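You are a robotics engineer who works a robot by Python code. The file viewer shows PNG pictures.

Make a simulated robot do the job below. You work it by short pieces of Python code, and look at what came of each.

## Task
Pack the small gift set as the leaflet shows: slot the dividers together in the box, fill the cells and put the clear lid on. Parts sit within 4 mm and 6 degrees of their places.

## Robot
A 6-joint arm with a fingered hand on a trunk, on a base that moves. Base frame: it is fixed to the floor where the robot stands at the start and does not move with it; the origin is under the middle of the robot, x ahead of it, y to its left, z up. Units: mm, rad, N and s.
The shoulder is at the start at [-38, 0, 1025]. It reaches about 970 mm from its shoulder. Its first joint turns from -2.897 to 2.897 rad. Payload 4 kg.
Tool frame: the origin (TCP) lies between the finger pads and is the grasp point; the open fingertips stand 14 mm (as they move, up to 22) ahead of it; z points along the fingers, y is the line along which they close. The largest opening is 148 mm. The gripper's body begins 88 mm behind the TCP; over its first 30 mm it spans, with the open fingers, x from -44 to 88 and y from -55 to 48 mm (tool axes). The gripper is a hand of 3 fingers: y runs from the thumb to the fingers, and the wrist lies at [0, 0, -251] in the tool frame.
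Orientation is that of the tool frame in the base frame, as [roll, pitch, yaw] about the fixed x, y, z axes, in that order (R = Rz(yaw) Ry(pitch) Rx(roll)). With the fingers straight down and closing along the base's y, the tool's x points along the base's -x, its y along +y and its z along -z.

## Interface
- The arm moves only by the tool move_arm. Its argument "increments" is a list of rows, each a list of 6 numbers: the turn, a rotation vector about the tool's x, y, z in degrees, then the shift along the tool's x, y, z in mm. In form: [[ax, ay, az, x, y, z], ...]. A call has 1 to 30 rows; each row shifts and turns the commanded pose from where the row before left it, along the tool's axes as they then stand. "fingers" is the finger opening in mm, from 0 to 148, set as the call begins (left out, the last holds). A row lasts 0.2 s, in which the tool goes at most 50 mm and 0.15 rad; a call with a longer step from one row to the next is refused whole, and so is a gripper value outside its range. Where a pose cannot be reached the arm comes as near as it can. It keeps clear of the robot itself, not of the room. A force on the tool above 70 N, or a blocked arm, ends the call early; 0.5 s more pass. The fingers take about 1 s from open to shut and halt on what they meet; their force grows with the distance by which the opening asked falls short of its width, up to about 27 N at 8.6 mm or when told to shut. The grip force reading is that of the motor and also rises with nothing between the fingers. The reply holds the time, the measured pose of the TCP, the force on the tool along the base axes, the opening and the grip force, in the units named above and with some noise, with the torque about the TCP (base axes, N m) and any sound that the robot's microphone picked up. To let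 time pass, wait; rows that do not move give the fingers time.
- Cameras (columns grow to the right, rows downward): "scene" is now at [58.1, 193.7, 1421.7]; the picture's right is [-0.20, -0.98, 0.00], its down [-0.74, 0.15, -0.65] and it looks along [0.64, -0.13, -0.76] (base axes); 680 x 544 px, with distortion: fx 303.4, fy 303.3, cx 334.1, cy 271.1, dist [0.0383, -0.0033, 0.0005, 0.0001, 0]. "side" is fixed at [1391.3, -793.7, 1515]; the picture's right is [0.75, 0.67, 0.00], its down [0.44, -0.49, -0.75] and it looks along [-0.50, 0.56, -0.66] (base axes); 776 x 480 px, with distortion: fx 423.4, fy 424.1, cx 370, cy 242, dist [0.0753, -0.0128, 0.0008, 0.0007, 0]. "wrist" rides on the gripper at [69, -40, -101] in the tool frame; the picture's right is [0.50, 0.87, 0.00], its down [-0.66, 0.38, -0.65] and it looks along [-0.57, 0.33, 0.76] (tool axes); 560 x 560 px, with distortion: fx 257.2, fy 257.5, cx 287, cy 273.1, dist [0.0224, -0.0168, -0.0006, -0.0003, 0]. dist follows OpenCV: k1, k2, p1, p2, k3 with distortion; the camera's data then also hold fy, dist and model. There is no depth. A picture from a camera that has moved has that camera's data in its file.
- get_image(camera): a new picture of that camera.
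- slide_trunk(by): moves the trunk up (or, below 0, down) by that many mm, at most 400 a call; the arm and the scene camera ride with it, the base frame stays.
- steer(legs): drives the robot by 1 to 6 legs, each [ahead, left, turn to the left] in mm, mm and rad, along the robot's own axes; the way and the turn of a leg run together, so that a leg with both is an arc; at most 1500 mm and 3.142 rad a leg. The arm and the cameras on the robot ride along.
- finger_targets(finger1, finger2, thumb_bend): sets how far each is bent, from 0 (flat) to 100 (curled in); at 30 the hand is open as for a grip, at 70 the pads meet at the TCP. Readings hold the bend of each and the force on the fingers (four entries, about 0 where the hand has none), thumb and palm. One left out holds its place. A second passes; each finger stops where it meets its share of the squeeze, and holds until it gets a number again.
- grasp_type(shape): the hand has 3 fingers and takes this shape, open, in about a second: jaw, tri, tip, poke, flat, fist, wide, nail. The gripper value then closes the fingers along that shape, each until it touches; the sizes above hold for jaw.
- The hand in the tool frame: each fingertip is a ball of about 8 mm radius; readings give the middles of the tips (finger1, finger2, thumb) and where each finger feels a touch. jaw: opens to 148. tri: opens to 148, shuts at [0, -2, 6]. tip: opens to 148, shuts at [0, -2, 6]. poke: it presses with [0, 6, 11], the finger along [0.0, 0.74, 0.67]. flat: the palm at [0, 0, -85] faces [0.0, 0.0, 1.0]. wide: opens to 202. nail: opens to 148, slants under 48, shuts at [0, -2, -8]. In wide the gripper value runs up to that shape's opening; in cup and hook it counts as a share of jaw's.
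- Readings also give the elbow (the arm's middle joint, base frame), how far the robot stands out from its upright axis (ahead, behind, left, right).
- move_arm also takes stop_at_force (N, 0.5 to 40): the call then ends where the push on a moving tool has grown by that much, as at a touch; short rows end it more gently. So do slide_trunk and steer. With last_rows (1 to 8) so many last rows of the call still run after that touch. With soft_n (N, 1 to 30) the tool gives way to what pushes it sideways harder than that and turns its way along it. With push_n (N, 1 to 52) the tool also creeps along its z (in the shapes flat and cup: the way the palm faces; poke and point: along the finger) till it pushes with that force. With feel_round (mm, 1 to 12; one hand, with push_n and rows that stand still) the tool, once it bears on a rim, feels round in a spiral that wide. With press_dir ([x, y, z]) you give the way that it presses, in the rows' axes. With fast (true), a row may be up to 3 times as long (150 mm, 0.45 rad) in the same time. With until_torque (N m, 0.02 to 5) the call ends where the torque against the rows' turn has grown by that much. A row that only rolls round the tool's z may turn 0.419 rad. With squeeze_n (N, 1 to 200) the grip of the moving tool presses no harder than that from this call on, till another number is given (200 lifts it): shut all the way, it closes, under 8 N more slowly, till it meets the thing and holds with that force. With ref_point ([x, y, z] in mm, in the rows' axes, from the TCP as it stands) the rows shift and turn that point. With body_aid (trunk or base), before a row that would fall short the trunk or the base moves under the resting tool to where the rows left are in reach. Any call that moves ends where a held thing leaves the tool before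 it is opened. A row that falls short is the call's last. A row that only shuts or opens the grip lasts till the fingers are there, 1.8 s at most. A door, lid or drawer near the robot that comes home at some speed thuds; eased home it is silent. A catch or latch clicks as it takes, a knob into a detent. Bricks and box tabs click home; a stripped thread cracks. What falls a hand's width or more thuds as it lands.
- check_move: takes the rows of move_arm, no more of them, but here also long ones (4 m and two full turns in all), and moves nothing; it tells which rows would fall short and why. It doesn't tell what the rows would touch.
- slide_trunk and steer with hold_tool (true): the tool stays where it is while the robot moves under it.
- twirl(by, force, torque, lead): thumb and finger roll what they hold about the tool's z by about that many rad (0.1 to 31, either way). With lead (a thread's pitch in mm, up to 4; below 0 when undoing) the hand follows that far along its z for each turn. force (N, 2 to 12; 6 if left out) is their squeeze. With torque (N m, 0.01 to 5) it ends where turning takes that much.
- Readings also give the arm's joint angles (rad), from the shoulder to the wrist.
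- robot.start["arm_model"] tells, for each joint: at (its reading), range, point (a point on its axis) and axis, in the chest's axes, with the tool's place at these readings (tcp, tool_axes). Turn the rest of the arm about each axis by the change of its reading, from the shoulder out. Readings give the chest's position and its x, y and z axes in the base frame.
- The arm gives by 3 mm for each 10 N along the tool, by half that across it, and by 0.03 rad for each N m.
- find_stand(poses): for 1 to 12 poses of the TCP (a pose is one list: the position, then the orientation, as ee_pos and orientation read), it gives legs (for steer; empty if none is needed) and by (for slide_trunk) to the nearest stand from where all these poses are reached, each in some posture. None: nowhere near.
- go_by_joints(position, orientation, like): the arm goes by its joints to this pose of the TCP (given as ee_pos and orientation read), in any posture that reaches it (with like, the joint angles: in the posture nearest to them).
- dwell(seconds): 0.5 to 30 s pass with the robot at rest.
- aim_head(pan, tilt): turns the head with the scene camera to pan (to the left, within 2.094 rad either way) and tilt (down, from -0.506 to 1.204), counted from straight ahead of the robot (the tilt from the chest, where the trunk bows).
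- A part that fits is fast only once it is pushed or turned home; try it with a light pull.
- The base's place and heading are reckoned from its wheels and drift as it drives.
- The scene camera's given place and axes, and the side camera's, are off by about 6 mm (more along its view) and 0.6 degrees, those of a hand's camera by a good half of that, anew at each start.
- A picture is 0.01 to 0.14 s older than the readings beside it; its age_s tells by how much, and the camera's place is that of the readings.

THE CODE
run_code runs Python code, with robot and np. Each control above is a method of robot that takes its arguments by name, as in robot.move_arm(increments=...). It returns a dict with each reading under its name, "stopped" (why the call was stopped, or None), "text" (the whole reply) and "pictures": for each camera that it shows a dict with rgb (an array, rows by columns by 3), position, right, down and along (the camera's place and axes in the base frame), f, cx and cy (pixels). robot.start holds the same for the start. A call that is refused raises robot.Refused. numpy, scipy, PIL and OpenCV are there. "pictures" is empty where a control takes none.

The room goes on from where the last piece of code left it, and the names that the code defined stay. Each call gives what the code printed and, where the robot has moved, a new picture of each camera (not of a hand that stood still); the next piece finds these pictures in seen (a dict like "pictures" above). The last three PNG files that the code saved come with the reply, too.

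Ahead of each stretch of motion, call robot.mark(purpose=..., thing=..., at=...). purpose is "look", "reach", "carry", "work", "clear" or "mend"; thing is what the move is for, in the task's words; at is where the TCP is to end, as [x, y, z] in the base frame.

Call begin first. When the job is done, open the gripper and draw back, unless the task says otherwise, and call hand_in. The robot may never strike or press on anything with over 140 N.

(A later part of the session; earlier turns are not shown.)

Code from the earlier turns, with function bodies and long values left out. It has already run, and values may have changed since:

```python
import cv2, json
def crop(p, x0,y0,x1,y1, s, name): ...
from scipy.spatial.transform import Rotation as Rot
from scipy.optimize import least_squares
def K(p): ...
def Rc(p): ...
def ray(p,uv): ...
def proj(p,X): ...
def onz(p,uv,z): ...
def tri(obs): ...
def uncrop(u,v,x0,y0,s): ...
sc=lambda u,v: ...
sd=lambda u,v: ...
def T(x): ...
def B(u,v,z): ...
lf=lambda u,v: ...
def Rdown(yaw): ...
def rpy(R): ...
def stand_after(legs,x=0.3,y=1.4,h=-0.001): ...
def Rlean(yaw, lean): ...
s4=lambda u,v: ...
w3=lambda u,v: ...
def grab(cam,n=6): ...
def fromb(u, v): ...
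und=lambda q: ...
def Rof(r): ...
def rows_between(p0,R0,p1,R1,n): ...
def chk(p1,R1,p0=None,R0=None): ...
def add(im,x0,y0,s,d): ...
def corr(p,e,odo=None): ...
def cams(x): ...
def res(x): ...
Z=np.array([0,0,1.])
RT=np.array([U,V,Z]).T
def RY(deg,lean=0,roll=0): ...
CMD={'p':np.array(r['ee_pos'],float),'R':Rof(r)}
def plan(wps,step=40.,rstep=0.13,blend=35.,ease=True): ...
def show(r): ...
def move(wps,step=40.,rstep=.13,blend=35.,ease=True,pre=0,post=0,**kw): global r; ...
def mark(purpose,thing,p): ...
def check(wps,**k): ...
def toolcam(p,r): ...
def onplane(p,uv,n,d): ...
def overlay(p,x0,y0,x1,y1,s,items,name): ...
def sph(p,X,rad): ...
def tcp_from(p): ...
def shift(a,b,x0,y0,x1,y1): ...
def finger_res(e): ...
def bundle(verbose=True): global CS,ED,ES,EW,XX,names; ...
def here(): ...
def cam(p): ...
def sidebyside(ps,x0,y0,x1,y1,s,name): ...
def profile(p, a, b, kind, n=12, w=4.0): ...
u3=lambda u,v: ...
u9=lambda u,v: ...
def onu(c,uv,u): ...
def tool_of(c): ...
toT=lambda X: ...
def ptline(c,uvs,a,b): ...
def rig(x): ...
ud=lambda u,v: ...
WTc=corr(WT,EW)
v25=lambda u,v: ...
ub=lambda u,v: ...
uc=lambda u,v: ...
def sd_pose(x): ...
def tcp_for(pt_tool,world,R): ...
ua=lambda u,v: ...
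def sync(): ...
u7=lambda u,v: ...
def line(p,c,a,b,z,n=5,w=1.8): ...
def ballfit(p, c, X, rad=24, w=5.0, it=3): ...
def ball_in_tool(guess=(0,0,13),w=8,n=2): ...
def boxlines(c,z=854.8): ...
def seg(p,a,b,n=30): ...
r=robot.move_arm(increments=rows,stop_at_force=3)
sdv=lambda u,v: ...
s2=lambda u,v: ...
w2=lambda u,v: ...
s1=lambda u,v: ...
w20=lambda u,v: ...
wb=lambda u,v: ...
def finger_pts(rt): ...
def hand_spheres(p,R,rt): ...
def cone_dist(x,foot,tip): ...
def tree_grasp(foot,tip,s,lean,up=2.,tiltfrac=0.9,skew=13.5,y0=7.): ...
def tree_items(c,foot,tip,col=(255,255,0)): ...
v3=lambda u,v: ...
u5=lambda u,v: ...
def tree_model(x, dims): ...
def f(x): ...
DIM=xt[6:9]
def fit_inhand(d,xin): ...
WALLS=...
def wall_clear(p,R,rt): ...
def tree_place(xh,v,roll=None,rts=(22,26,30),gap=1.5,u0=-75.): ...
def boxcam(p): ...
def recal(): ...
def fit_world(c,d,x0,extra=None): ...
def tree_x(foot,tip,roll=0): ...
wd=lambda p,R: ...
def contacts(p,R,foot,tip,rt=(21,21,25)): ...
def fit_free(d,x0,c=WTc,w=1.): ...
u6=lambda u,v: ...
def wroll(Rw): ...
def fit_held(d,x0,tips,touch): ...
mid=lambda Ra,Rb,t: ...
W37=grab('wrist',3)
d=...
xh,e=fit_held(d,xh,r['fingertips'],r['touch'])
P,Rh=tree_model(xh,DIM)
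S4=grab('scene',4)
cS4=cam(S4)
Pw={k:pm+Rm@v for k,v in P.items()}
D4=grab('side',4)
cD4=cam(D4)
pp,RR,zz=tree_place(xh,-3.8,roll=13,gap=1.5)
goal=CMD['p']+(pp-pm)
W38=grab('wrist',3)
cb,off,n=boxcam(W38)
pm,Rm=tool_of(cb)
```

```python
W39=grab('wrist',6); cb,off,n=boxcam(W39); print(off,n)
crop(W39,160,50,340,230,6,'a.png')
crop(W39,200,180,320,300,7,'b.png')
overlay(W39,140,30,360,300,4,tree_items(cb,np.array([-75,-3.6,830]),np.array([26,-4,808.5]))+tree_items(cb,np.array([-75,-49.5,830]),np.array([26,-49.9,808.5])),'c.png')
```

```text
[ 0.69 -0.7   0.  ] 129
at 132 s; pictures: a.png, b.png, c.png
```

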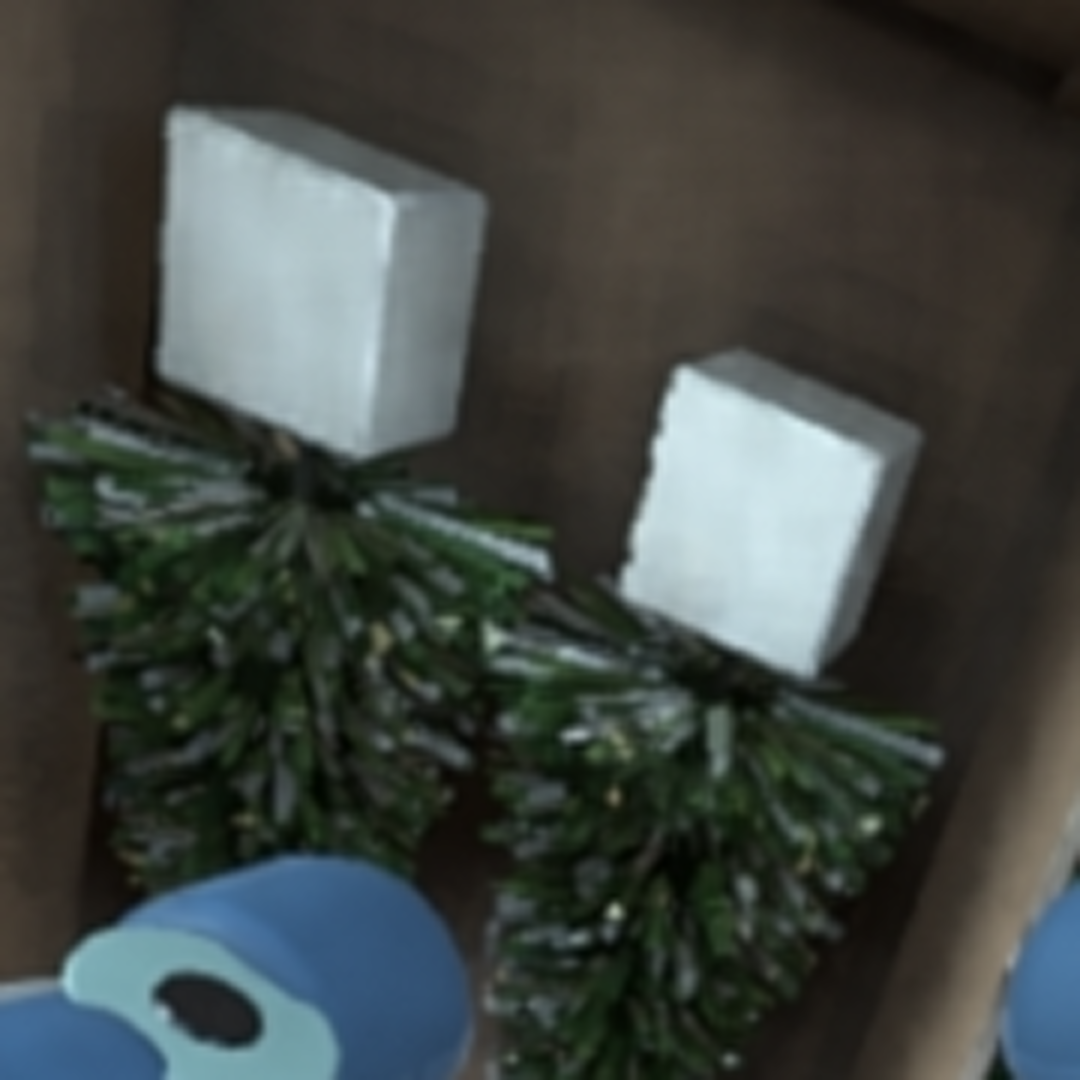

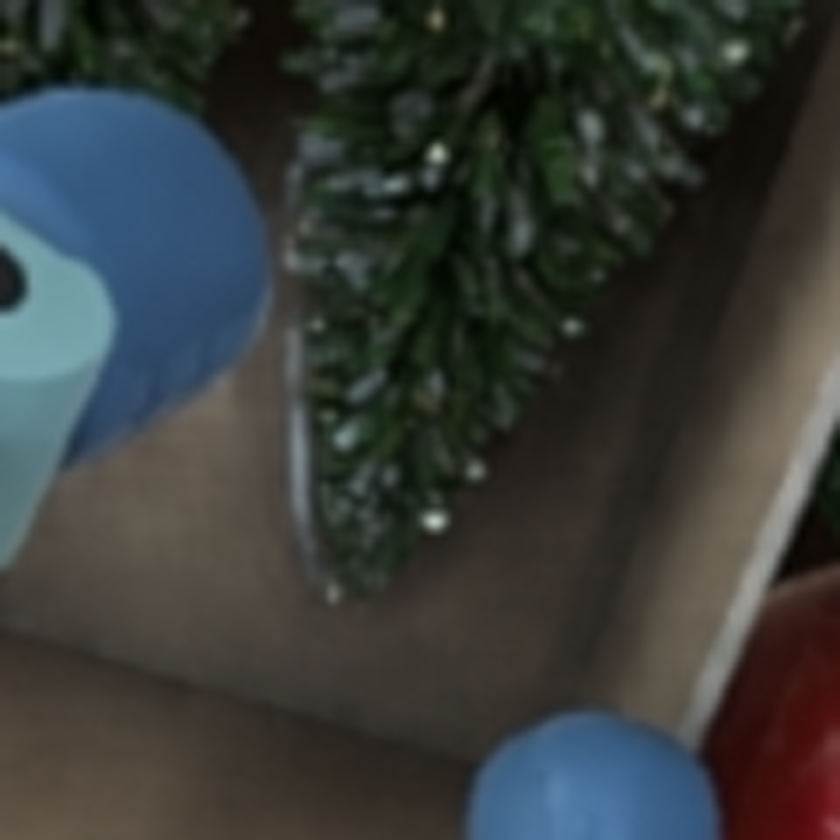

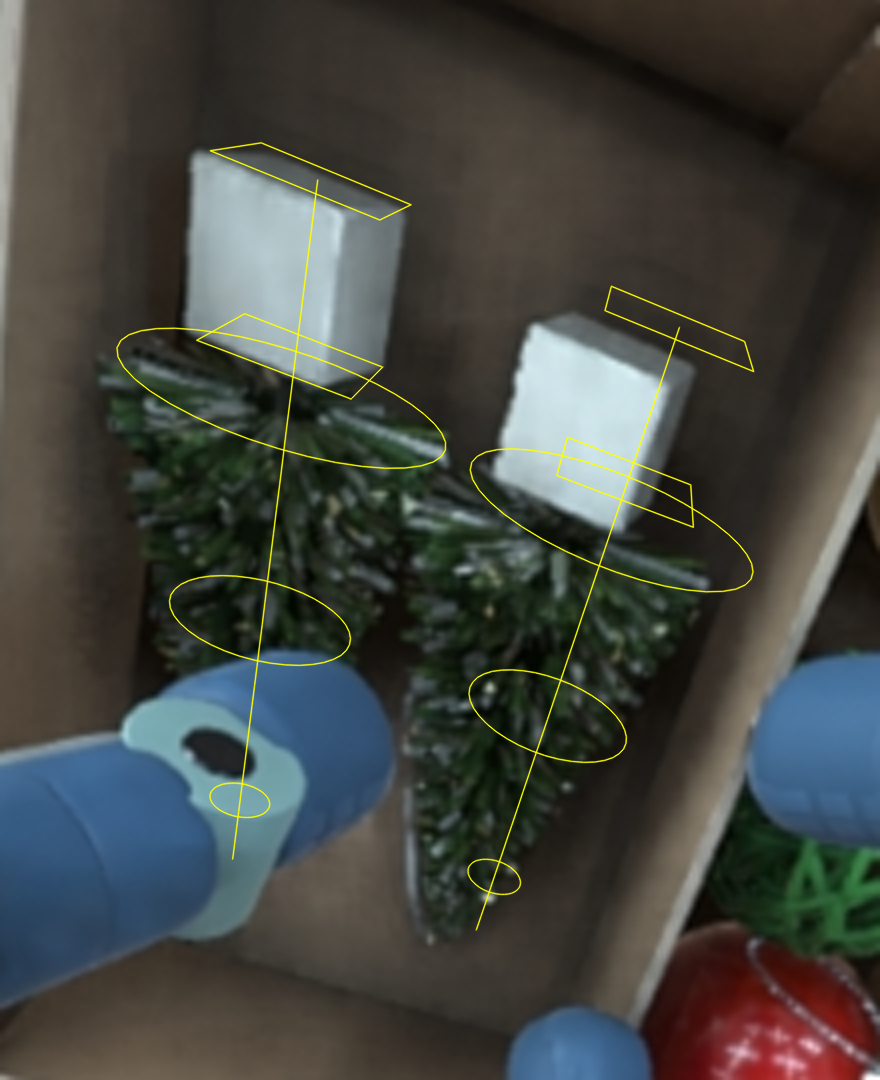

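```python
u7=lambda u,v:uncrop(u,v,160,50,6)
d2=dict(b=u7(675,368),c=u7(882,458),a=u7(618,590),d=u7(815,678),e=u7(740,348),f=u7(923,430),tip=uncrop(340,600,200,180,7))
d1=dict(b=u7(168,107),c=u7(394,196),a=u7(157,372),d=u7(366,461),e=u7(292,114),f=u7(489,195))
def wx(foot,tip,roll):
    f=B(*foot);a=B(*tip)-f;a/=np.linalg.norm(a);y=np.cross(Z,a);y/=np.linalg.norm(y)
    return np.r_[f,Rot.from_matrix(np.array([a,y,np.cross(a,y)]).T@Rot.from_rotvec([np.radians(roll),0,0]).as_matrix()).as_rotvec()]
def rep(x):
    P,R=tree_model(x,DIM); f,t=T(x[:3]),T(P['tip']); print('foot',f,'tip',t,'mid',(f+t)/2,'yaw',np.degrees(np.arctan2(*(t-f)[1::-1])).round(1),'roll',wroll(R).round(1)); return f,t
X2,e=fit_world(cb,d2,wx((-72,-10,830),(28,-10,808.5),12)); print(e); TT2=rep(X2)
X1,e=fit_world(cb,d1,wx((-75,-50,830),(26,-50,808.5),12)); print(e); TT1=rep(X1)
Xf,e=fit_free(d2,X2,cb); print(e); rep(Xf)
Xf,e=fit_free(d1,X1,cb); print(e); rep(Xf)
print(WALLS)
```

```text
0.7232756955940159
foot [-70.37 -10.24 831.18] tip [ 30.66 -10.62 809.1 ] mid [-19.85 -10.43 820.14] yaw -0.2 roll 12.2
0.9324675179611318
foot [-74.08 -50.38 831.73] tip [ 26.8  -47.49 809.14] mid [-23.64 -48.93 820.43] yaw 1.6 roll 12.8
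0.566422254558056
foot [-70.38 -10.28 832.88] tip [ 30.62 -10.11 810.66] mid [-19.88 -10.19 821.77] yaw 0.1 roll 12.5
0.4287874438201843
foot [-73.95 -49.53 835.08] tip [ 27.27 -46.3  814.12] mid [-23.34 -47.91 824.6 ] yaw 1.8 roll 13.0
[((-104.5, -73.7), (-104.5, 76), 855), ((112.6, -74.4), (112.6, 75.3), 855.3), ((-104.5, 76), (112.6, 75.3), 855), ((-104.5, -73.7), (112.6, -74.4), 855), ((-103, 20.6), (110, 19.4), 853.3), ((50.5, 73), (50.5, -72), 853.3)]
at 132 s; pictures: none, as the robot has not moved
```

```python
def pair_pose(ta,tb,wa,wb,third,lean):
    # tool pose that puts tool point ta on bench point wa and tb in the direction of wb; lean lifts the third finger
    ta,tb=np.array(ta,float),np.array(tb,float); e1=(tb-ta)/np.linalg.norm(tb-ta); e3=Z-(Z@e1)*e1; e3/=np.linalg.norm(e3); Ft=np.array([e1,np.cross(e3,e1),e3]).T
    A,Bb=B(*wa),B(*wb); w1=(Bb-A)/np.linalg.norm(Bb-A); w3=-Z+(Z@w1)*w1; w3/=np.linalg.norm(w3); Fw=np.array([w1,np.cross(w3,w1),w3]).T
    R=Rot.from_rotvec(w1*np.radians(lean)).as_matrix()@Fw@Ft.T
    return A-R@ta,R
th_,f2_,f1_=np.array([0,-40,15.]),np.array([-34.6,20,15.]),np.array([71,41,6.])
pq,Rq=pair_pose(th_,f2_,(-63,-28,835),(5,-25,820),f1_,20)
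print(T(pq),RT.T@Rq,[T(pq+Rq@x) for x in (th_,f2_,f1_)],T(pq+Rq@np.array([69,-40,-101])),T(pq+Rq@np.array([0,0,-251])))
ph=pq-Rq[:,2]*66
print(T(ph),check([(CMD['p']+Z*18,CMD['R']),(ph,Rq)]))
print(check([(ph,Rq),(pq,Rq)]))
```

```text
[-25.3  -12.68 847.98] [[-0.46  0.86 -0.22]
 [ 0.79  0.51  0.33]
 [ 0.4  -0.02 -0.92]] [array([-63., -28., 835.]), array([  4.57, -25.02, 820.09]), array([-23.92,  66.56, 869.85])] [-69.52 -11.78 968.83] [  29.2   -96.2  1078.32]
[-10.97 -34.64 908.55] every row is in reach
fingertips at the last pose, as now bent (base frame): [[703.0, -66.0, 912.0], [744.0, -95.0, 890.0], [695.0, -121.0, 902.0]]
every row is in reach
fingertips at the last pose, as now bent (base frame): [[681.0, -52.0, 851.0], [722.0, -81.0, 829.0], [673.0, -107.0, 841.0]]
at 132 s; pictures: scene, wrist, side
```

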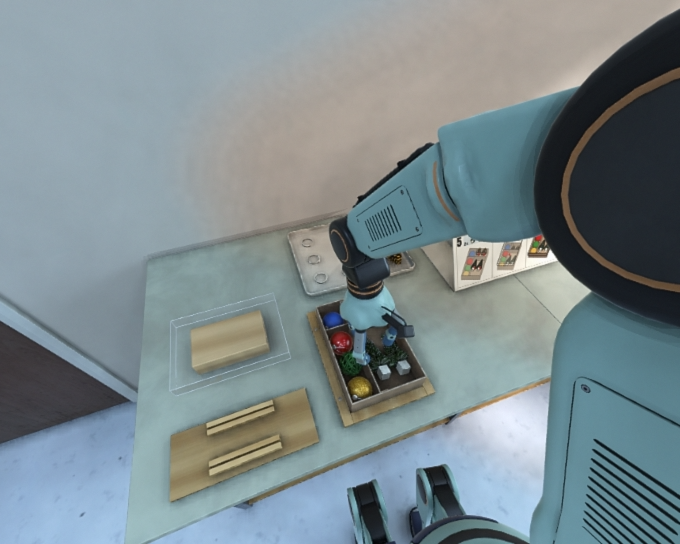

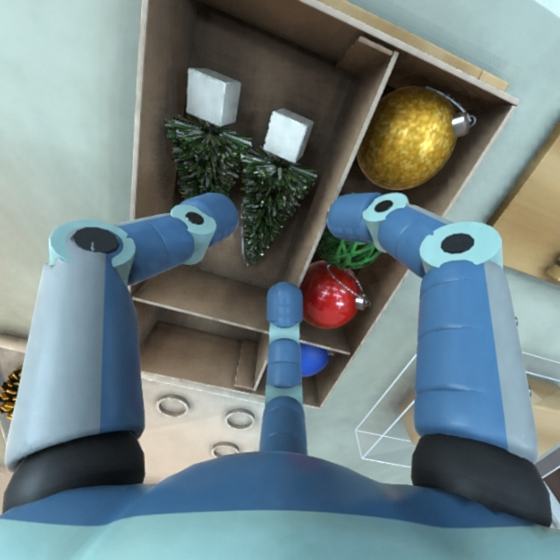

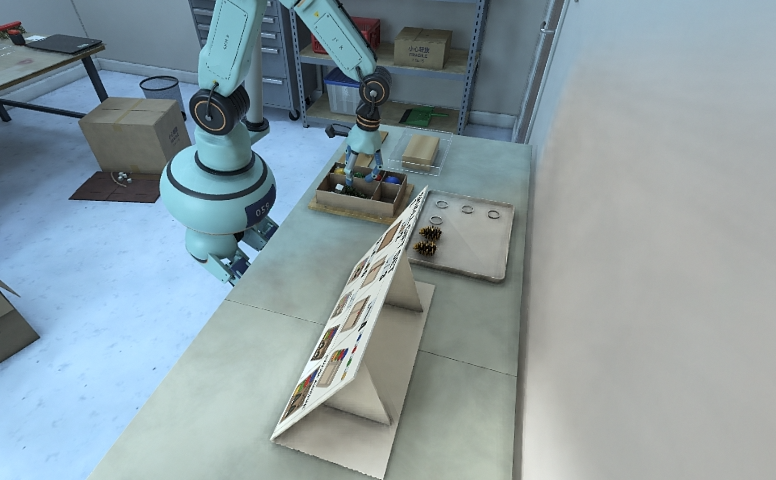

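```python
ph=pq-Rq[:,2]*61
mark('mend','second tree',pq)
move([(CMD['p']+Z*20,mid(CMD['R'],Rq,.12)),(ph,Rq)],step=25,rstep=.14,blend=15)
r=robot.finger_targets(finger1=30,finger2=0,thumb_bend=0); show(r); print(r['bend'])
W40=grab('wrist',4)
```

```text
t 134.3 tcp [-12.64 -31.42 901.2 ] err [-0.59  1.56 -2.76] rot err [-0.18, -0.15, -0.3] F [ 0.18 -0.08 -0.2 ] M [-0.01, -0.0, -0.01] w 49.3 grip 0.0 [0.0, 0.1, 0.1, 0.1, 0.0, 0.1] tips [[26.8, 15.9, 6.0], [-28.7, 15.6, 6.4], [0.0, -31.9, 6.1]] j [0.093, 0.192, 0.0, 2.023, 0.339, 1.066, -0.967] stopped None
   > joints allow a turn about the tool's z of: [3.84, -1.92]
t 135.5 tcp [-12.73 -31.38 901.2 ] err [-0.68  1.6  -2.76] rot err [-0.18, -0.27, -0.23] F [ 0.2   0.68 -0.7 ] M [0.01, -0.02, 0.03] w 69.9 grip 0.1 [0.0, 0.0, 0.0, 0.1, 0.1, 0.1] tips [[38.5, 23.5, 7.0], [-40.4, 22.7, 7.2], [0.1, -51.5, 7.7]] j [0.093, 0.19, 0.0, 2.023, 0.337, 1.066, -0.967] stopped None
   > mean force: [0.09, 0.01, -0.1]
[49.0, 49.0, 49.0]
at 135 s; pictures: scene, wrist, side
```

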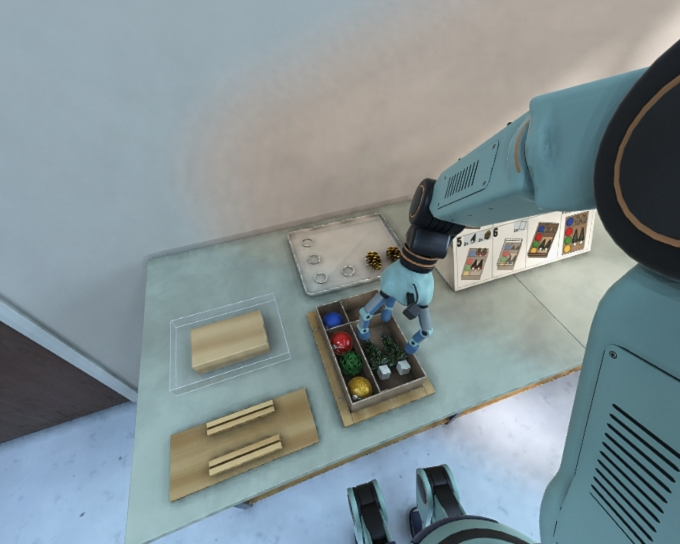

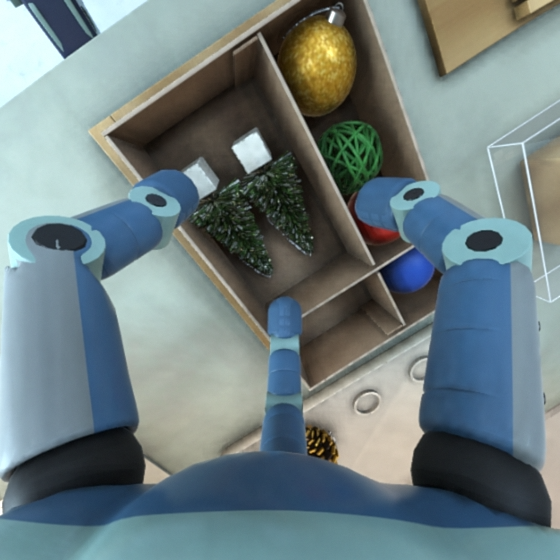

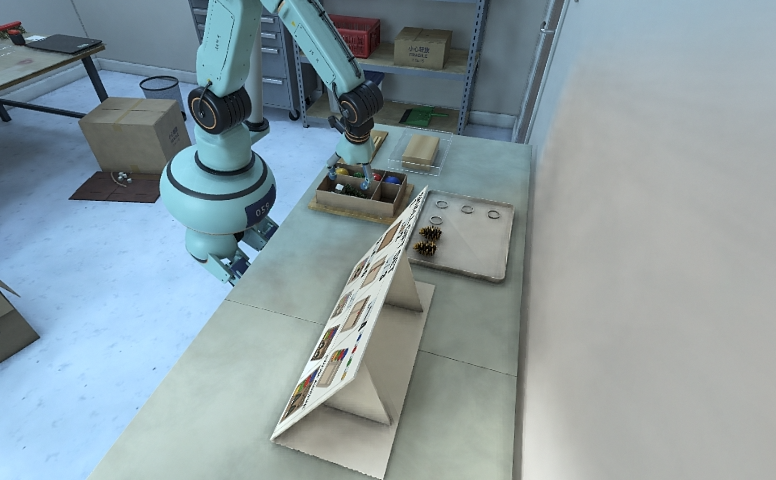

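```python
move([],pre=5,squeeze_n=200); print(r['bend'])
```

```text
t 137.0 tcp [-12.73 -31.38 901.3 ] err [-0.68  1.6  -2.66] rot err [-0.18, -0.27, -0.23] F [0.75 0.43 0.2 ] M [0.01, -0.04, 0.0] w 154.1 grip 0.1 [0.0, 0.0, 0.0, 0.0, 0.0, 0.0] tips [[70.7, 40.4, 6.0], [-93.9, 54.1, -11.0], [-0.3, -111.1, -13.7]] j [0.093, 0.19, 0.0, 2.023, 0.337, 1.066, -0.967] stopped None
   > mean force: [-0.13, -0.16, 0.02]
   > joints allow a turn about the tool's z of: [3.84, -1.92]
[30.0, 6.0, 0.0]
at 137 s; pictures: scene, wrist, side
```

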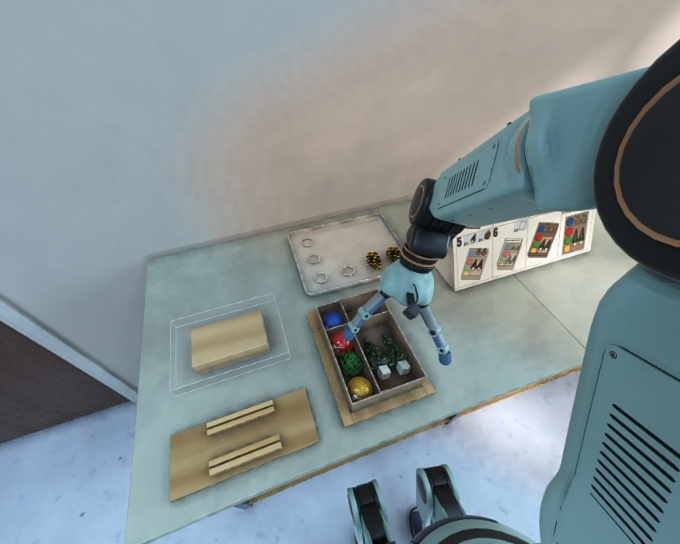

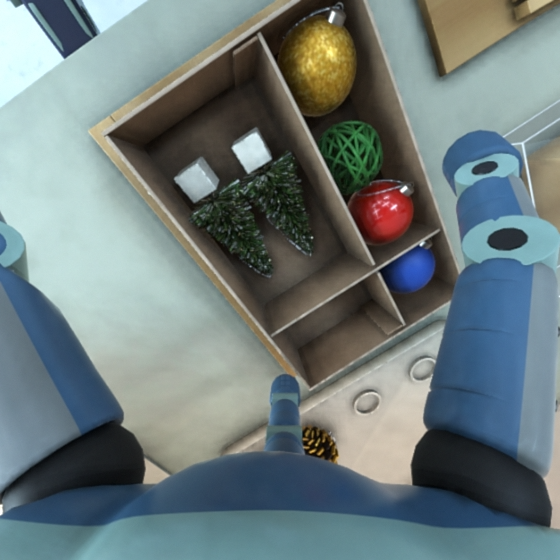

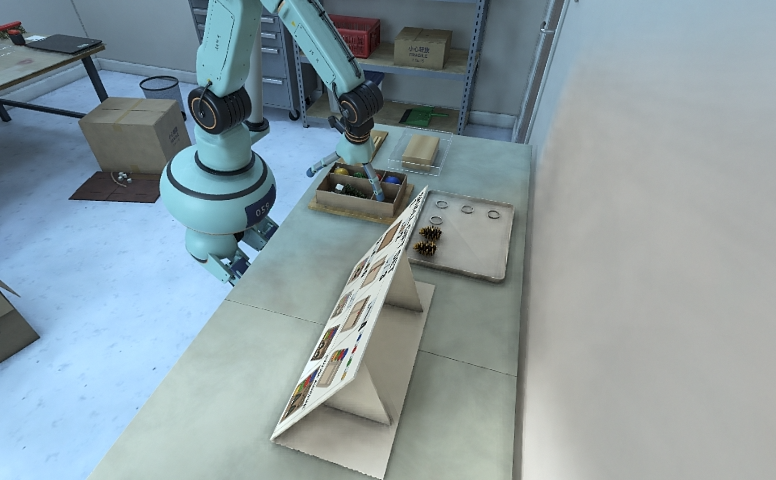

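```python
W41=grab('wrist',6); cb,off,n=boxcam(W41); print(off,n)
def titems(c,X,col):
    P,R=tree_model(X,DIM); return [('line',proj(c,[P[k] for k in 'badcbefc']),col),('line',proj(c,[X[:3],P['tip']]),col)]
overlay(W41,160,110,340,290,6,titems(cb,X1,(255,0,0))+titems(cb,X2,(255,0,0))+boxlines(cb),'a.png')
crop(W41,160,110,340,290,6,'b.png')
```

```text
[1.95 0.22 0.  ] 205
at 137 s; pictures: a.png, b.png
```

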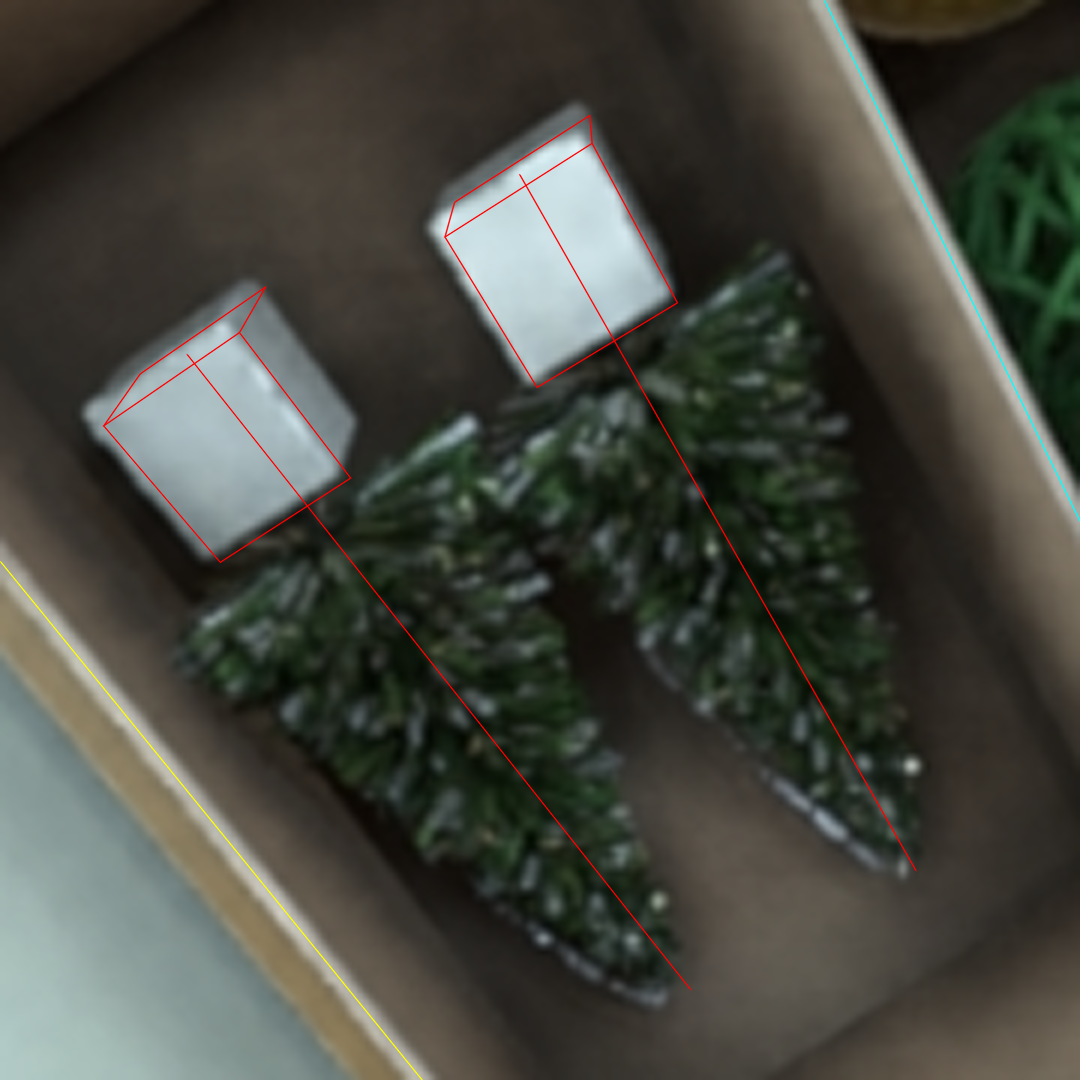

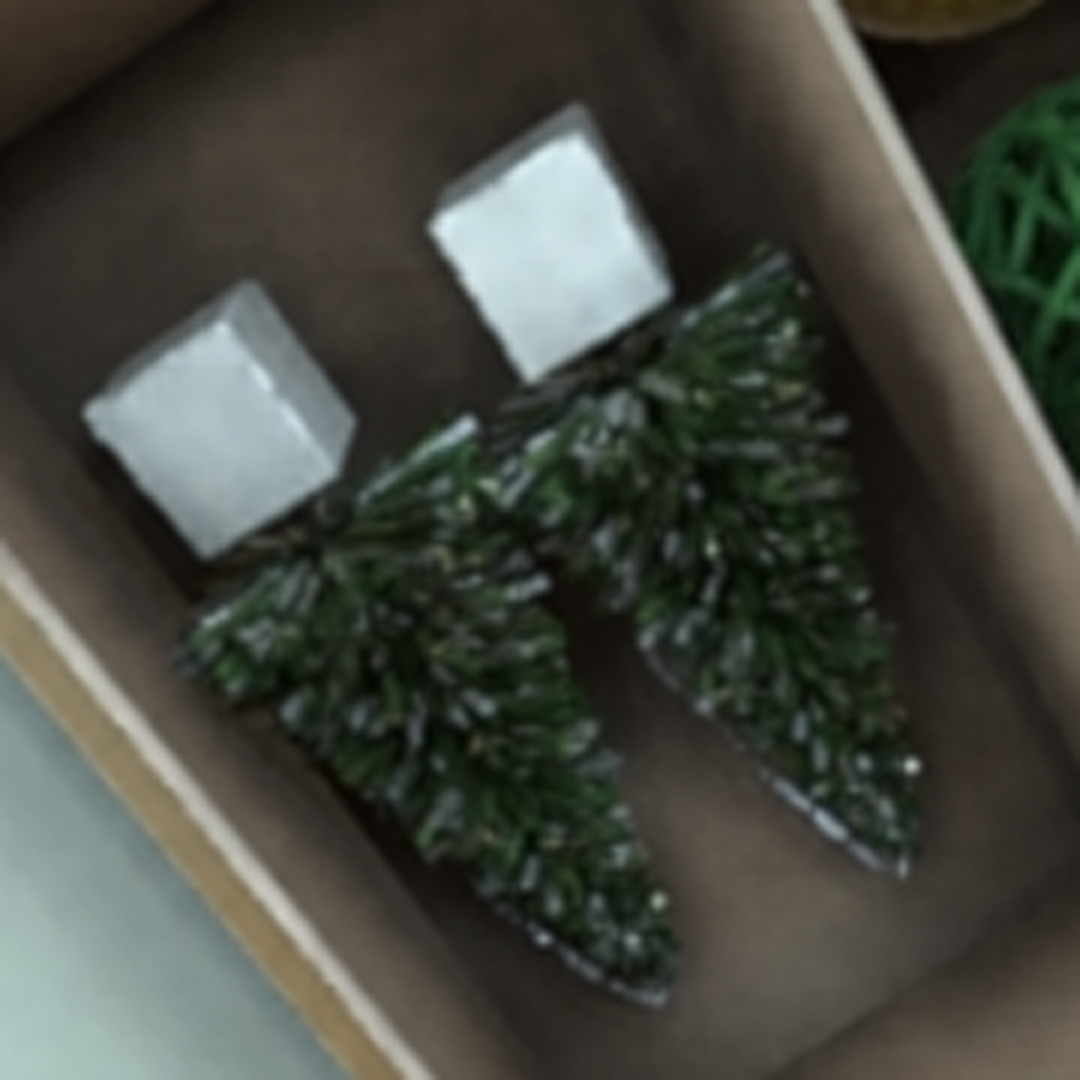

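```python
u8=lambda u,v:uncrop(u,v,160,110,6)
cb39=boxcam(W39)[0]; cb41=cb
e2=dict(b=u8(429,228),c=u8(578,131),a=u8(526,383),d=u8(673,293),f=u8(581,101),tip=u8(905,875))
e1=dict(b=u8(83,414),c=u8(227,320),a=u8(206,558),d=u8(340,470),f=u8(251,278),tip=u8(668,1000))
def fit_multi(obs,x0):
    def f(x):
        P,R=tree_model(x,DIM)
        return np.concatenate([(proj(c,P[k])[0]-uv)/(.6 if k!='tip' else 1.5) for c,d in obs for k,uv in d.items()]+[[(P['tip'][2]-809)/1.5]])
    s=least_squares(f,x0); return s.x,np.sqrt(np.mean(s.fun**2))
X2,e=fit_multi([(cb39,d2),(cb41,e2)],X2); print(e); TT2=rep(X2)
X1,e=fit_multi([(cb39,d1),(cb41,e1)],X1); print(e); TT1=rep(X1)
X2b,e=fit_world(cb41,e2,X2); rep(X2b); X1b,e=fit_world(cb41,e1,X1); rep(X1b)
def tree_dist(xb,X,vis=False):
    # distance of a bench point from the tree (foot block and cone as the fingers feel it)
    R=Rot.from_rotvec(X[3:6]).as_matrix(); q=R.T@(B(*xb)-X[:3])
    dfoot=np.linalg.norm(np.maximum(np.abs(q-[8.6,0,0])-[8.6,8.9,8.9],0))
    ss=np.linspace(23,101,60); rad=(21-(ss-24)*19/78) if vis else np.maximum(13.5-.2*(ss-44),1.5)
    return min(dfoot,np.min(np.hypot(q[0]-ss,np.maximum(np.hypot(*q[1:])-rad,0))))
def chain(ang,rt):
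    e=np.array([np.cos(np.radians(ang)),np.sin(np.radians(ang)),0])
    if rt>100: pts=[(np.array([41,-81.])+t*np.array([70,67.3]),12-3.3*t) for t in np.linspace(0,1,14)]
    else: pts=finger_pts(rt)
    return [(e*q[0]+Z*q[1],rad) for q,rad in pts]
def wdist(x_):
    m=1e9
    for a,b,z in WALLS:
        a=np.array(a);b=np.array(b); t=np.clip((x_[:2]-a)@(b-a)/((b-a)@(b-a)),0,1); dh=max(np.linalg.norm(x_[:2]-a-t*(b-a))-1,0)
        m=min(m,np.hypot(dh,max(x_[2]-z,0)))
    return m
def evalpose(p,R,rts):
    o={}
    for nm,ang,rt in zip(('f1','f2','th'),(30,150,-90),rts):
        S_=[(T(p+R@q),rad) for q,rad in chain(ang,rt)]
        o[nm]=[round(float(v),1) for v in (min(wdist(x)-rad for x,rad in S_),min(tree_dist(x,X1)-rad for x,rad in S_),min(tree_dist(x,X2)-rad for x,rad in S_[1:]),tree_dist(S_[0][0],X2)-8.3,min(x[2]-rad for x,rad in S_))]
    return o
for rth,rf2 in ((36,36),(42,36),(42,42),(50,30)):
  for lean in (4,8):
    ta,tb=chain(-90,rth)[0][0],chain(150,rf2)[0][0]; L=np.linalg.norm(ta-tb); wa=np.array([-63.5,-29,837.5])
    s_=8+L*.99; R2=Rot.from_rotvec(X2[3:6]).as_matrix(); ax=T(X2[:3]+R2[:,0]*s_); dd=21.8-.2*(s_-44)+.5; wb=ax+dd*np.array([0,-np.cos(.45),np.sin(.45)])
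    p_,R_=pair_pose(ta,tb,wa,wb,None,lean); print(rth,rf2,lean,round(s_),T(p_),evalpose(p_,R_,(111,rf2,rth)))
```

```text
1.5369173025914498
foot [-70.77 -10.42 833.13] tip [ 30.22 -10.28 810.87] mid [-20.27 -10.35 822.  ] yaw 0.1 roll 12.9
1.9677898740599562
foot [-74.44 -50.37 832.23] tip [ 26.69 -48.22 810.69] mid [-23.88 -49.29 821.46] yaw 1.2 roll 12.5
foot [-71.63 -10.62 831.23] tip [ 29.47 -11.93 809.52] mid [-21.08 -11.27 820.38] yaw -0.7 roll 12.5
foot [-75.5  -51.2  831.11] tip [ 25.61 -50.8  809.38] mid [-24.94 -51.   820.25] yaw 0.2 roll 10.1
36 36 4 70 [-32.53  -9.78 838.42] {'f1': [9.1, 95.3, 69.2, 77.9, 850.7], 'f2': [16.4, 7.8, 3.5, -0.0, 816.8], 'th': [21.5, 2.0, 1.6, -0.3, 828.8]}
36 36 8 70 [-32.27 -10.3  839.61] {'f1': [14.1, 94.4, 70.4, 79.2, 859.4], 'f2': [15.9, 7.8, 3.7, -0.0, 816.8], 'th': [21.5, 1.3, 1.9, -0.3, 828.8]}
42 36 4 75 [-26.83  -7.73 837.03] {'f1': [8.9, 97.9, 71.8, 79.8, 848.3], 'f2': [11.3, 9.4, 3.6, -0.0, 815.3], 'th': [23.6, 2.9, 1.3, -0.3, 828.8]}
42 36 8 75 [-26.53  -8.25 838.31] {'f1': [13.3, 97.0, 73.0, 81.0, 857.0], 'f2': [10.6, 9.2, 3.8, -0.0, 815.3], 'th': [23.6, 2.2, 1.5, -0.3, 828.8]}
42 42 4 80 [-27.98  -5.85 837.07] {'f1': [10.5, 98.4, 71.9, 79.8, 849.3], 'f2': [9.3, 11.0, 3.3, -0.0, 813.7], 'th': [24.1, 2.7, 1.4, -0.3, 828.8]}
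42 42 8 80 [-27.65  -6.38 838.45] {'f1': [15.0, 97.5, 73.2, 81.0, 858.1], 'f2': [9.1, 11.0, 3.5, -0.0, 813.7], 'th': [24.1, 2.0, 1.7, -0.3, 828.8]}
50 30 4 77 [-17.93  -7.78 834.99] {'f1': [5.3, 100.1, 74.6, 82.3, 843.9], 'f2': [6.6, 9.7, 4.0, -0.0, 814.6], 'th': [26.2, 4.1, 0.9, -0.3, 828.8]}
50 30 8 77 [-17.64  -8.3  836.2 ] {'f1': [9.6, 99.2, 75.7, 83.5, 852.5], 'f2': [5.8, 9.4, 4.1, -0.0, 814.6], 'th': [26.2, 3.5, 1.1, -0.3, 828.8]}
at 137 s; pictures: none, as the robot has not moved
```

```python
X2m=wx((-71,-10.5,831.7),(30,-10.8,809.6),12.5); X1m=wx((-74.8,-50.6,831.5),(26.3,-49,809.6),12); X1,X2=X1m,X2m
def push_pose(rth,rf2,lean,gap,wa0=(-63.5,837.0)):
    ta,tb=chain(-90,rth)[0][0],chain(150,rf2)[0][0]; L=np.linalg.norm(ta-tb)
    vs=np.arange(-40,-20,.05); wa=np.array([wa0[0],vs[np.argmin([abs(tree_dist((wa0[0],v,wa0[1]),X2)-8.3-gap) for v in vs])],wa0[1]])
    s_=8+L*.99; R2=Rot.from_rotvec(X2[3:6]).as_matrix(); ax=T(X2[:3]+R2[:,0]*s_); dd=21.8-.2*(s_-44)+gap; wb=ax+dd*np.array([0,-np.cos(.35),np.sin(.35)])
    return pair_pose(ta,tb,wa,wb,None,lean)
r=robot.finger_targets(finger1=0,finger2=55,thumb_bend=52); show(r); print(r['bend'])
pq,Rq=push_pose(41.3,35.8,5,1.0); print(T(pq),evalpose(pq,Rq,(111,35.8,41.3)))
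ph=pq+Z*20
print(evalpose(ph,Rq,(111,35.8,41.3)))
t=check([(pq+Z*45,Rq),(ph,Rq)],step=20); print(t)
if t.startswith('every') and abs(r['bend'][1]-55)<3 and r['bend'][0]<12:
    move([(pq+Z*48,Rq),(ph,Rq)],step=18,blend=12,post=1)
    W42=grab('wrist',4); cb,off,n=boxcam(W42); pm,Rm=tool_of(cb); print(off,n,T(pm),T(ph))
    overlay(W42,120,60,400,340,4,titems(cb,X1,(255,0,0))+titems(cb,X2,(255,0,0))+boxlines(cb)+[('line',sph(WTc,chain(a,rt)[0][0],8.5),(255,255,0)) for a,rt in((150,35.8),(-90,41.3))],'a.png')
```

```text
t 138.3 tcp [-12.73 -31.38 901.3 ] err [-0.68  1.6  -2.66] rot err [-0.18, -0.27, -0.23] F [0.45 0.01 0.  ] M [0.02, 0.01, 0.01] w 149.8 grip 0.1 [0.0, 0.0, 0.0, 0.0, 0.0, 0.0] tips [[98.2, 55.7, -13.4], [-44.6, 24.9, 11.3], [-0.6, -73.6, 8.9]] j [0.093, 0.19, 0.0, 2.023, 0.337, 1.066, -0.967] stopped None
   > mean force: [0.0, -0.21, 0.03]
[0.0, 46.0, 27.0]
[-27.39  -9.62 835.82] {'f1': [7.4, 96.7, 71.3, 79.8, 848.8], 'f2': [9.2, 7.7, 3.9, 0.6, 812.9], 'th': [23.9, 1.8, 3.0, 1.0, 828.3]}
{'f1': [23.3, 111.1, 85.6, 97.2, 868.8], 'f2': [18.8, 17.7, 16.7, 12.4, 832.9], 'th': [29.3, 12.6, 17.4, 13.4, 848.3]}
every row is in reach
fingertips at the last pose, as now bent (base frame): [[647.0, 23.0, 876.0], [737.0, -84.0, 831.0], [648.0, -140.0, 857.0]]
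at 138 s; pictures: scene, wrist, side
```

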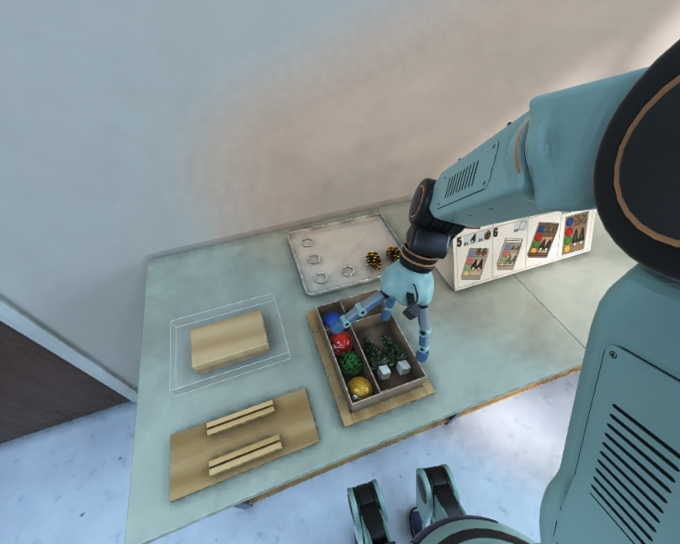

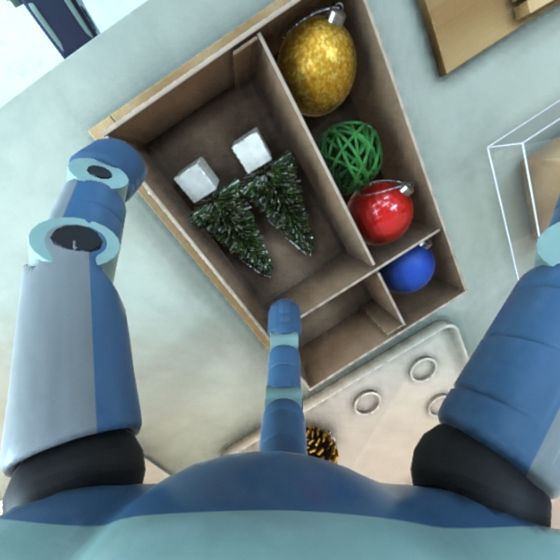

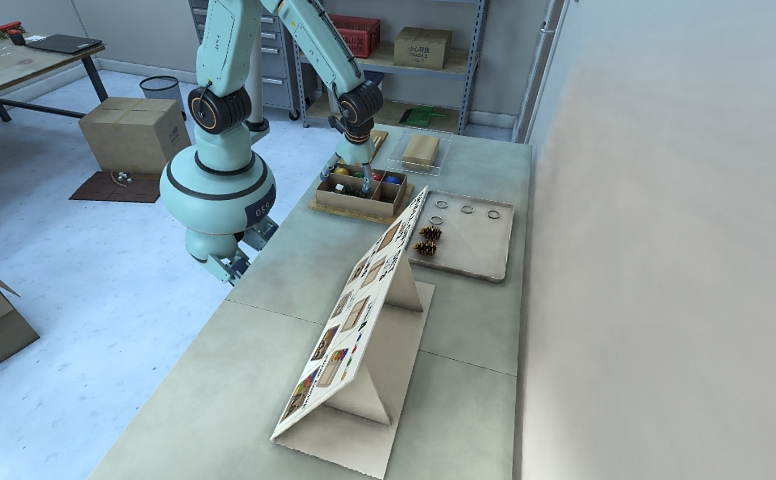

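```python
move([(pq+Z*50,Rq)],step=8,rstep=.07); print(r['bend'])
if abs(r['bend'][1]-55)<3 and abs(r['bend'][2]-52)<3:
    move([(ph,Rq)],step=14,post=1); print(r['bend'])
W42=grab('wrist',4); cb,off,n=boxcam(W42); pm,Rm=tool_of(cb); print(off,n,T(pm),T(ph))
overlay(W42,120,60,400,340,4,titems(cb,X1,(255,0,0))+titems(cb,X2,(255,0,0))+boxlines(cb)+[('line',sph(WTc,chain(a,rt)[0][0],8.5),(255,255,0)) for a,rt in((150,35.8),(-90,41.3))],'a.png')
```

```text
t 140.0 tcp [-26.39 -10.57 884.4 ] err [ 0.99 -0.95 -1.42] rot err [0.07, -0.01, -0.15] F [ 1.45 -0.67  0.6 ] M [-0.0, 0.02, 0.01] w 124.3 grip 0.1 [0.0, 0.0, 0.1, 0.0, 0.0, 0.0] tips [[98.2, 55.7, -13.4], [-31.6, 17.7, 5.3], [0.8, -40.9, 5.4]] j [-0.12, 0.155, 0.0, 2.1, 0.059, 0.937, -0.588] stopped None
   > joints allow a turn about the tool's z of: [3.491, -2.443]
[0.0, 55.0, 43.0]
[1.44 0.31 0.  ] 179 [-30.99  -9.01 885.09] [-27.39  -9.62 855.82]
at 140 s; pictures: scene, wrist, side, a.png
```

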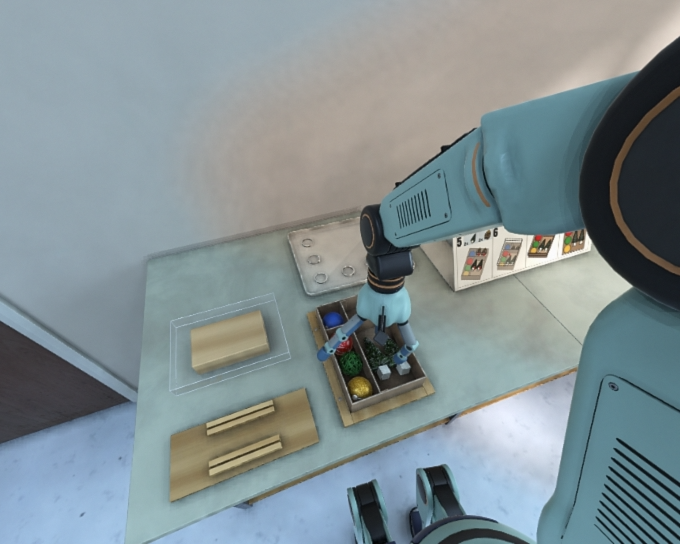

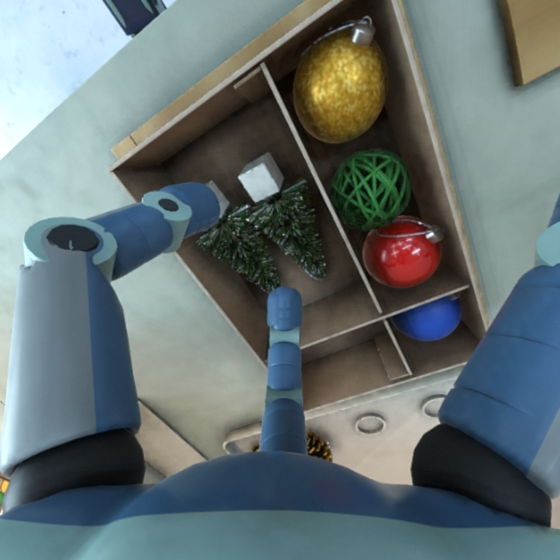

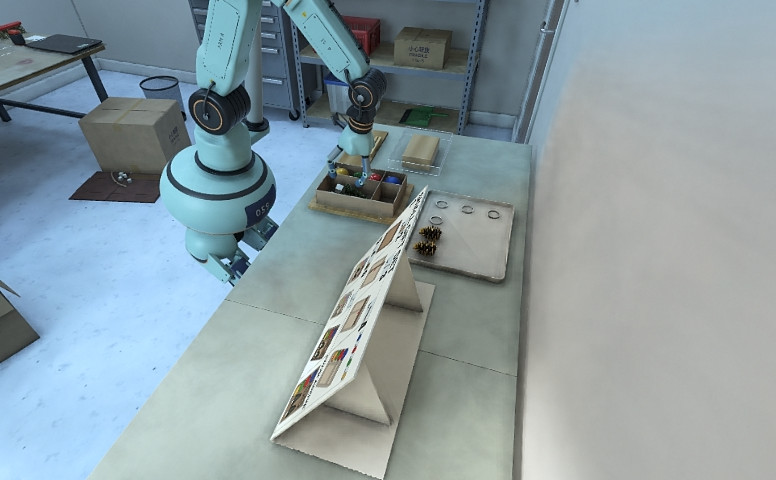

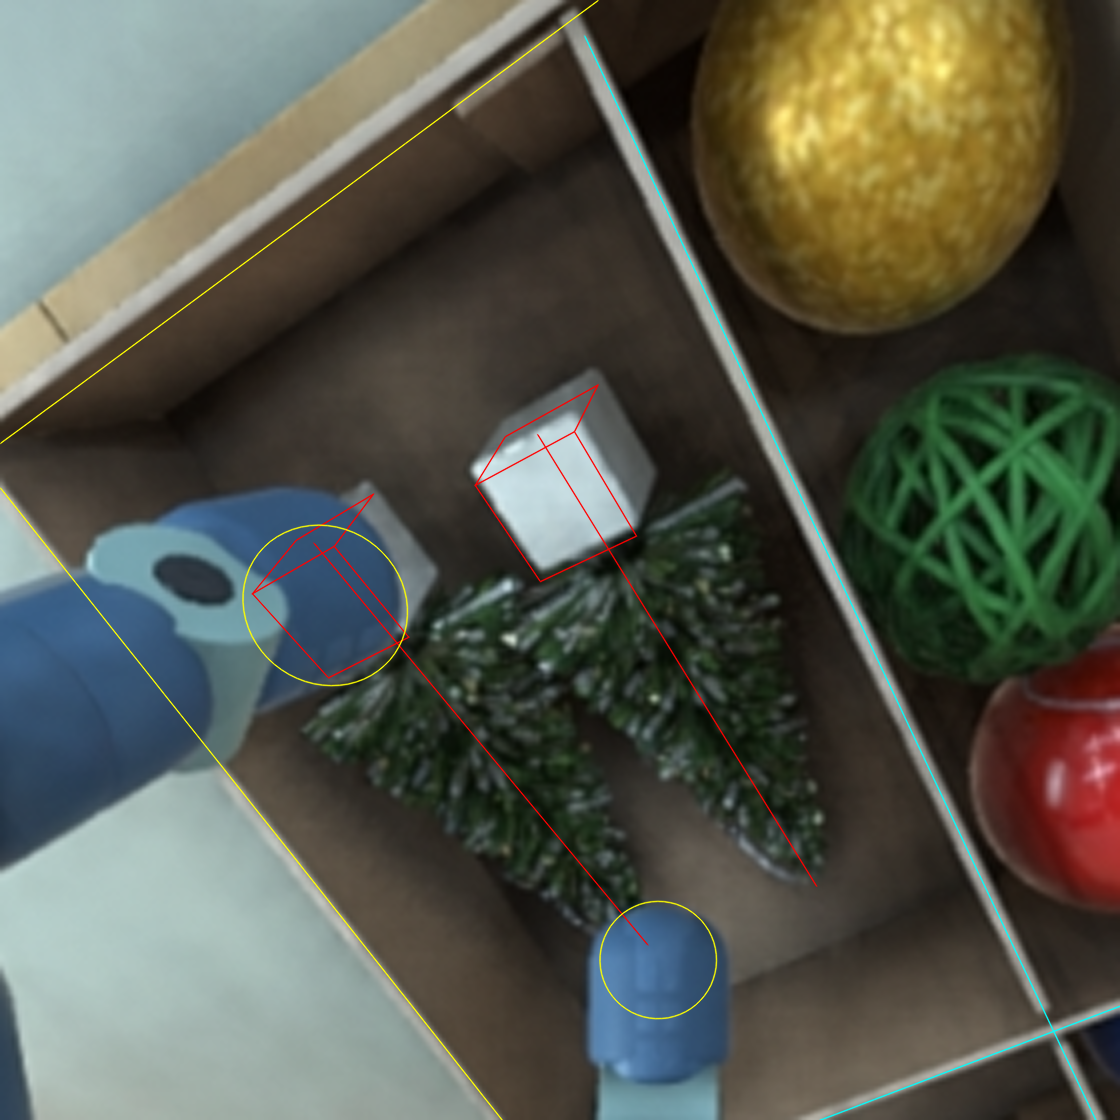

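```python
def rim_points(c,g,rng=5.,thr=14):
    out=[]
    for wi,(a_,b_,z) in enumerate(WALLS):
        z=z-0.3; P_=np.linspace(B(*a_,z),B(*b_,z),44)[2:-2]; d=(P_[-1]-P_[0])/np.linalg.norm(P_[-1]-P_[0]); n=np.cross(Z,d)
        for X_ in P_:
            q=(X_-c['position'])@Rc(c)
            if q[2]<20 or np.hypot(q[0],q[1])>1.3*q[2]: continue
            ts=np.arange(-rng-2.6,rng+2.61,.2); uv=proj(c,X_+ts[:,None]*n).astype(np.float32)
            if uv.min()<1 or uv.max()>min(g.shape[:2])-2: continue
            col=cv2.remap(g,uv[None,:,0],uv[None,:,1],cv2.INTER_LINEAR)[0]; v=col.min(1)-1.0*(col.max(1)-col.min(1))
            k=np.array([v[i-4:i+5].mean()-max(v[i-13:i-8].mean(),v[i+9:i+14].mean()) if 13<=i<len(ts)-13 else -99 for i in range(len(ts))])
            i=np.argmax(k)
            if k[i]>thr:
                m=(np.abs(np.arange(len(ts))-i)<=4)&(k>0); t0=(ts[m]*k[m]).sum()/k[m].sum()
                out.append((wi,proj(c,X_+t0*n)[0],X_,n))
    return out
def movecam(c,x):
    c=dict(c); Rr=Rot.from_rotvec(x[3:6]).as_matrix(); c['position']=c['position']+x[:3]
    for k in('right','down','along'): c[k]=Rr@c[k]
    return c
def boxcam2(p,verbose=True):
    c0=cam(p); g=p['rgb'].astype(np.float32); x=np.zeros(6)
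    for rng in(7.,3.,2.):
        pts=rim_points(movecam(c0,x),g,rng); UV=np.array([q[1] for q in pts]); X_=np.array([q[2] for q in pts]); N=np.array([q[3] for q in pts]); wi=np.array([q[0] for q in pts])
        D0=np.array([ray(c0,uv)[1] if isinstance(ray(c0,uv),tuple) else np.ravel(ray(c0,uv)) for uv in UV])
        def res(x):
            D=D0@Rot.from_rotvec(x[3:6]).as_matrix().T; o=c0['position']+x[:3]; H=o+D*((X_[:,2]-o[2])/D[:,2])[:,None]; return ((H-X_)*N).sum(1)
        x=least_squares(lambda x:np.r_[res(x)/(.5 if rng<5 else 1.5),x[:3]/2,x[3:]/.003],x,loss='soft_l1').x
    e=res(x)
    if verbose: print('cam shift',RT.T@x[:3],'rot',np.degrees(RT.T@x[3:]),{int(k):(int((wi==k).sum()),round(float(np.median(e[wi==k])),2)) for k in set(wi)})
    return movecam(c0,x)
cb42=boxcam2(W42); pm,Rm=tool_of(cb42); print(T(pm),here(),np.degrees(RT.T@Rot.from_matrix(Rm@CMD['R'].T).as_rotvec()))
cb39=boxcam2(W39); cb41=boxcam2(W41); print(T(tool_of(cb39)[0]),T(tool_of(cb41)[0]))
X2n,e=fit_multi([(cb39,d2),(cb41,e2)],X2); print(e); rep(X2n)
X1n,e=fit_multi([(cb39,d1),(cb41,e1)],X1); print(e); rep(X1n)
overlay(W42,90,0,500,410,2.7,titems(cb42,X1n,(255,0,0))+titems(cb42,X2n,(255,0,0))+boxlines(cb42),'a.png')
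```

```text
cam shift [ 1.4   0.39 -2.21] rot [-0.17  0.08  0.01] {0: (33, 0.06), 1: (30, 0.02), 2: (37, -0.12), 3: (16, 0.14), 4: (39, 0.04), 5: (33, 0.1)}
[-28.31  -8.65 882.91] [-27.39  -9.62 885.82] [-0.08  0.14 -0.12]
cam shift [-0.32  3.45 -0.24] rot [-0.96  0.2  -0.1 ] {0: (21, 0.07), 1: (5, 0.82), 2: (23, 0.09), 3: (19, 0.16), 4: (30, -0.22), 5: (34, 0.05)}
cam shift [ 1.06  1.3  -0.94] rot [-0.47  0.36  0.03] {0: (29, 0.24), 1: (37, 0.07), 2: (34, 0.03), 3: (39, 0.33), 4: (39, -0.42), 5: (40, 0.19)}
[-13.55   3.59 872.25] [-12.09 -30.51 900.97]
1.2741057973171204
foot [-70.26 -10.28 830.66] tip [ 30.68 -10.75 808.2 ] mid [-19.79 -10.52 819.43] yaw -0.3 roll 12.1
1.3462252481656451
foot [-74.06 -50.57 831.32] tip [ 26.85 -49.19 808.76] mid [-23.61 -49.88 820.04] yaw 0.8 roll 11.5
at 140 s; pictures: a.png
```

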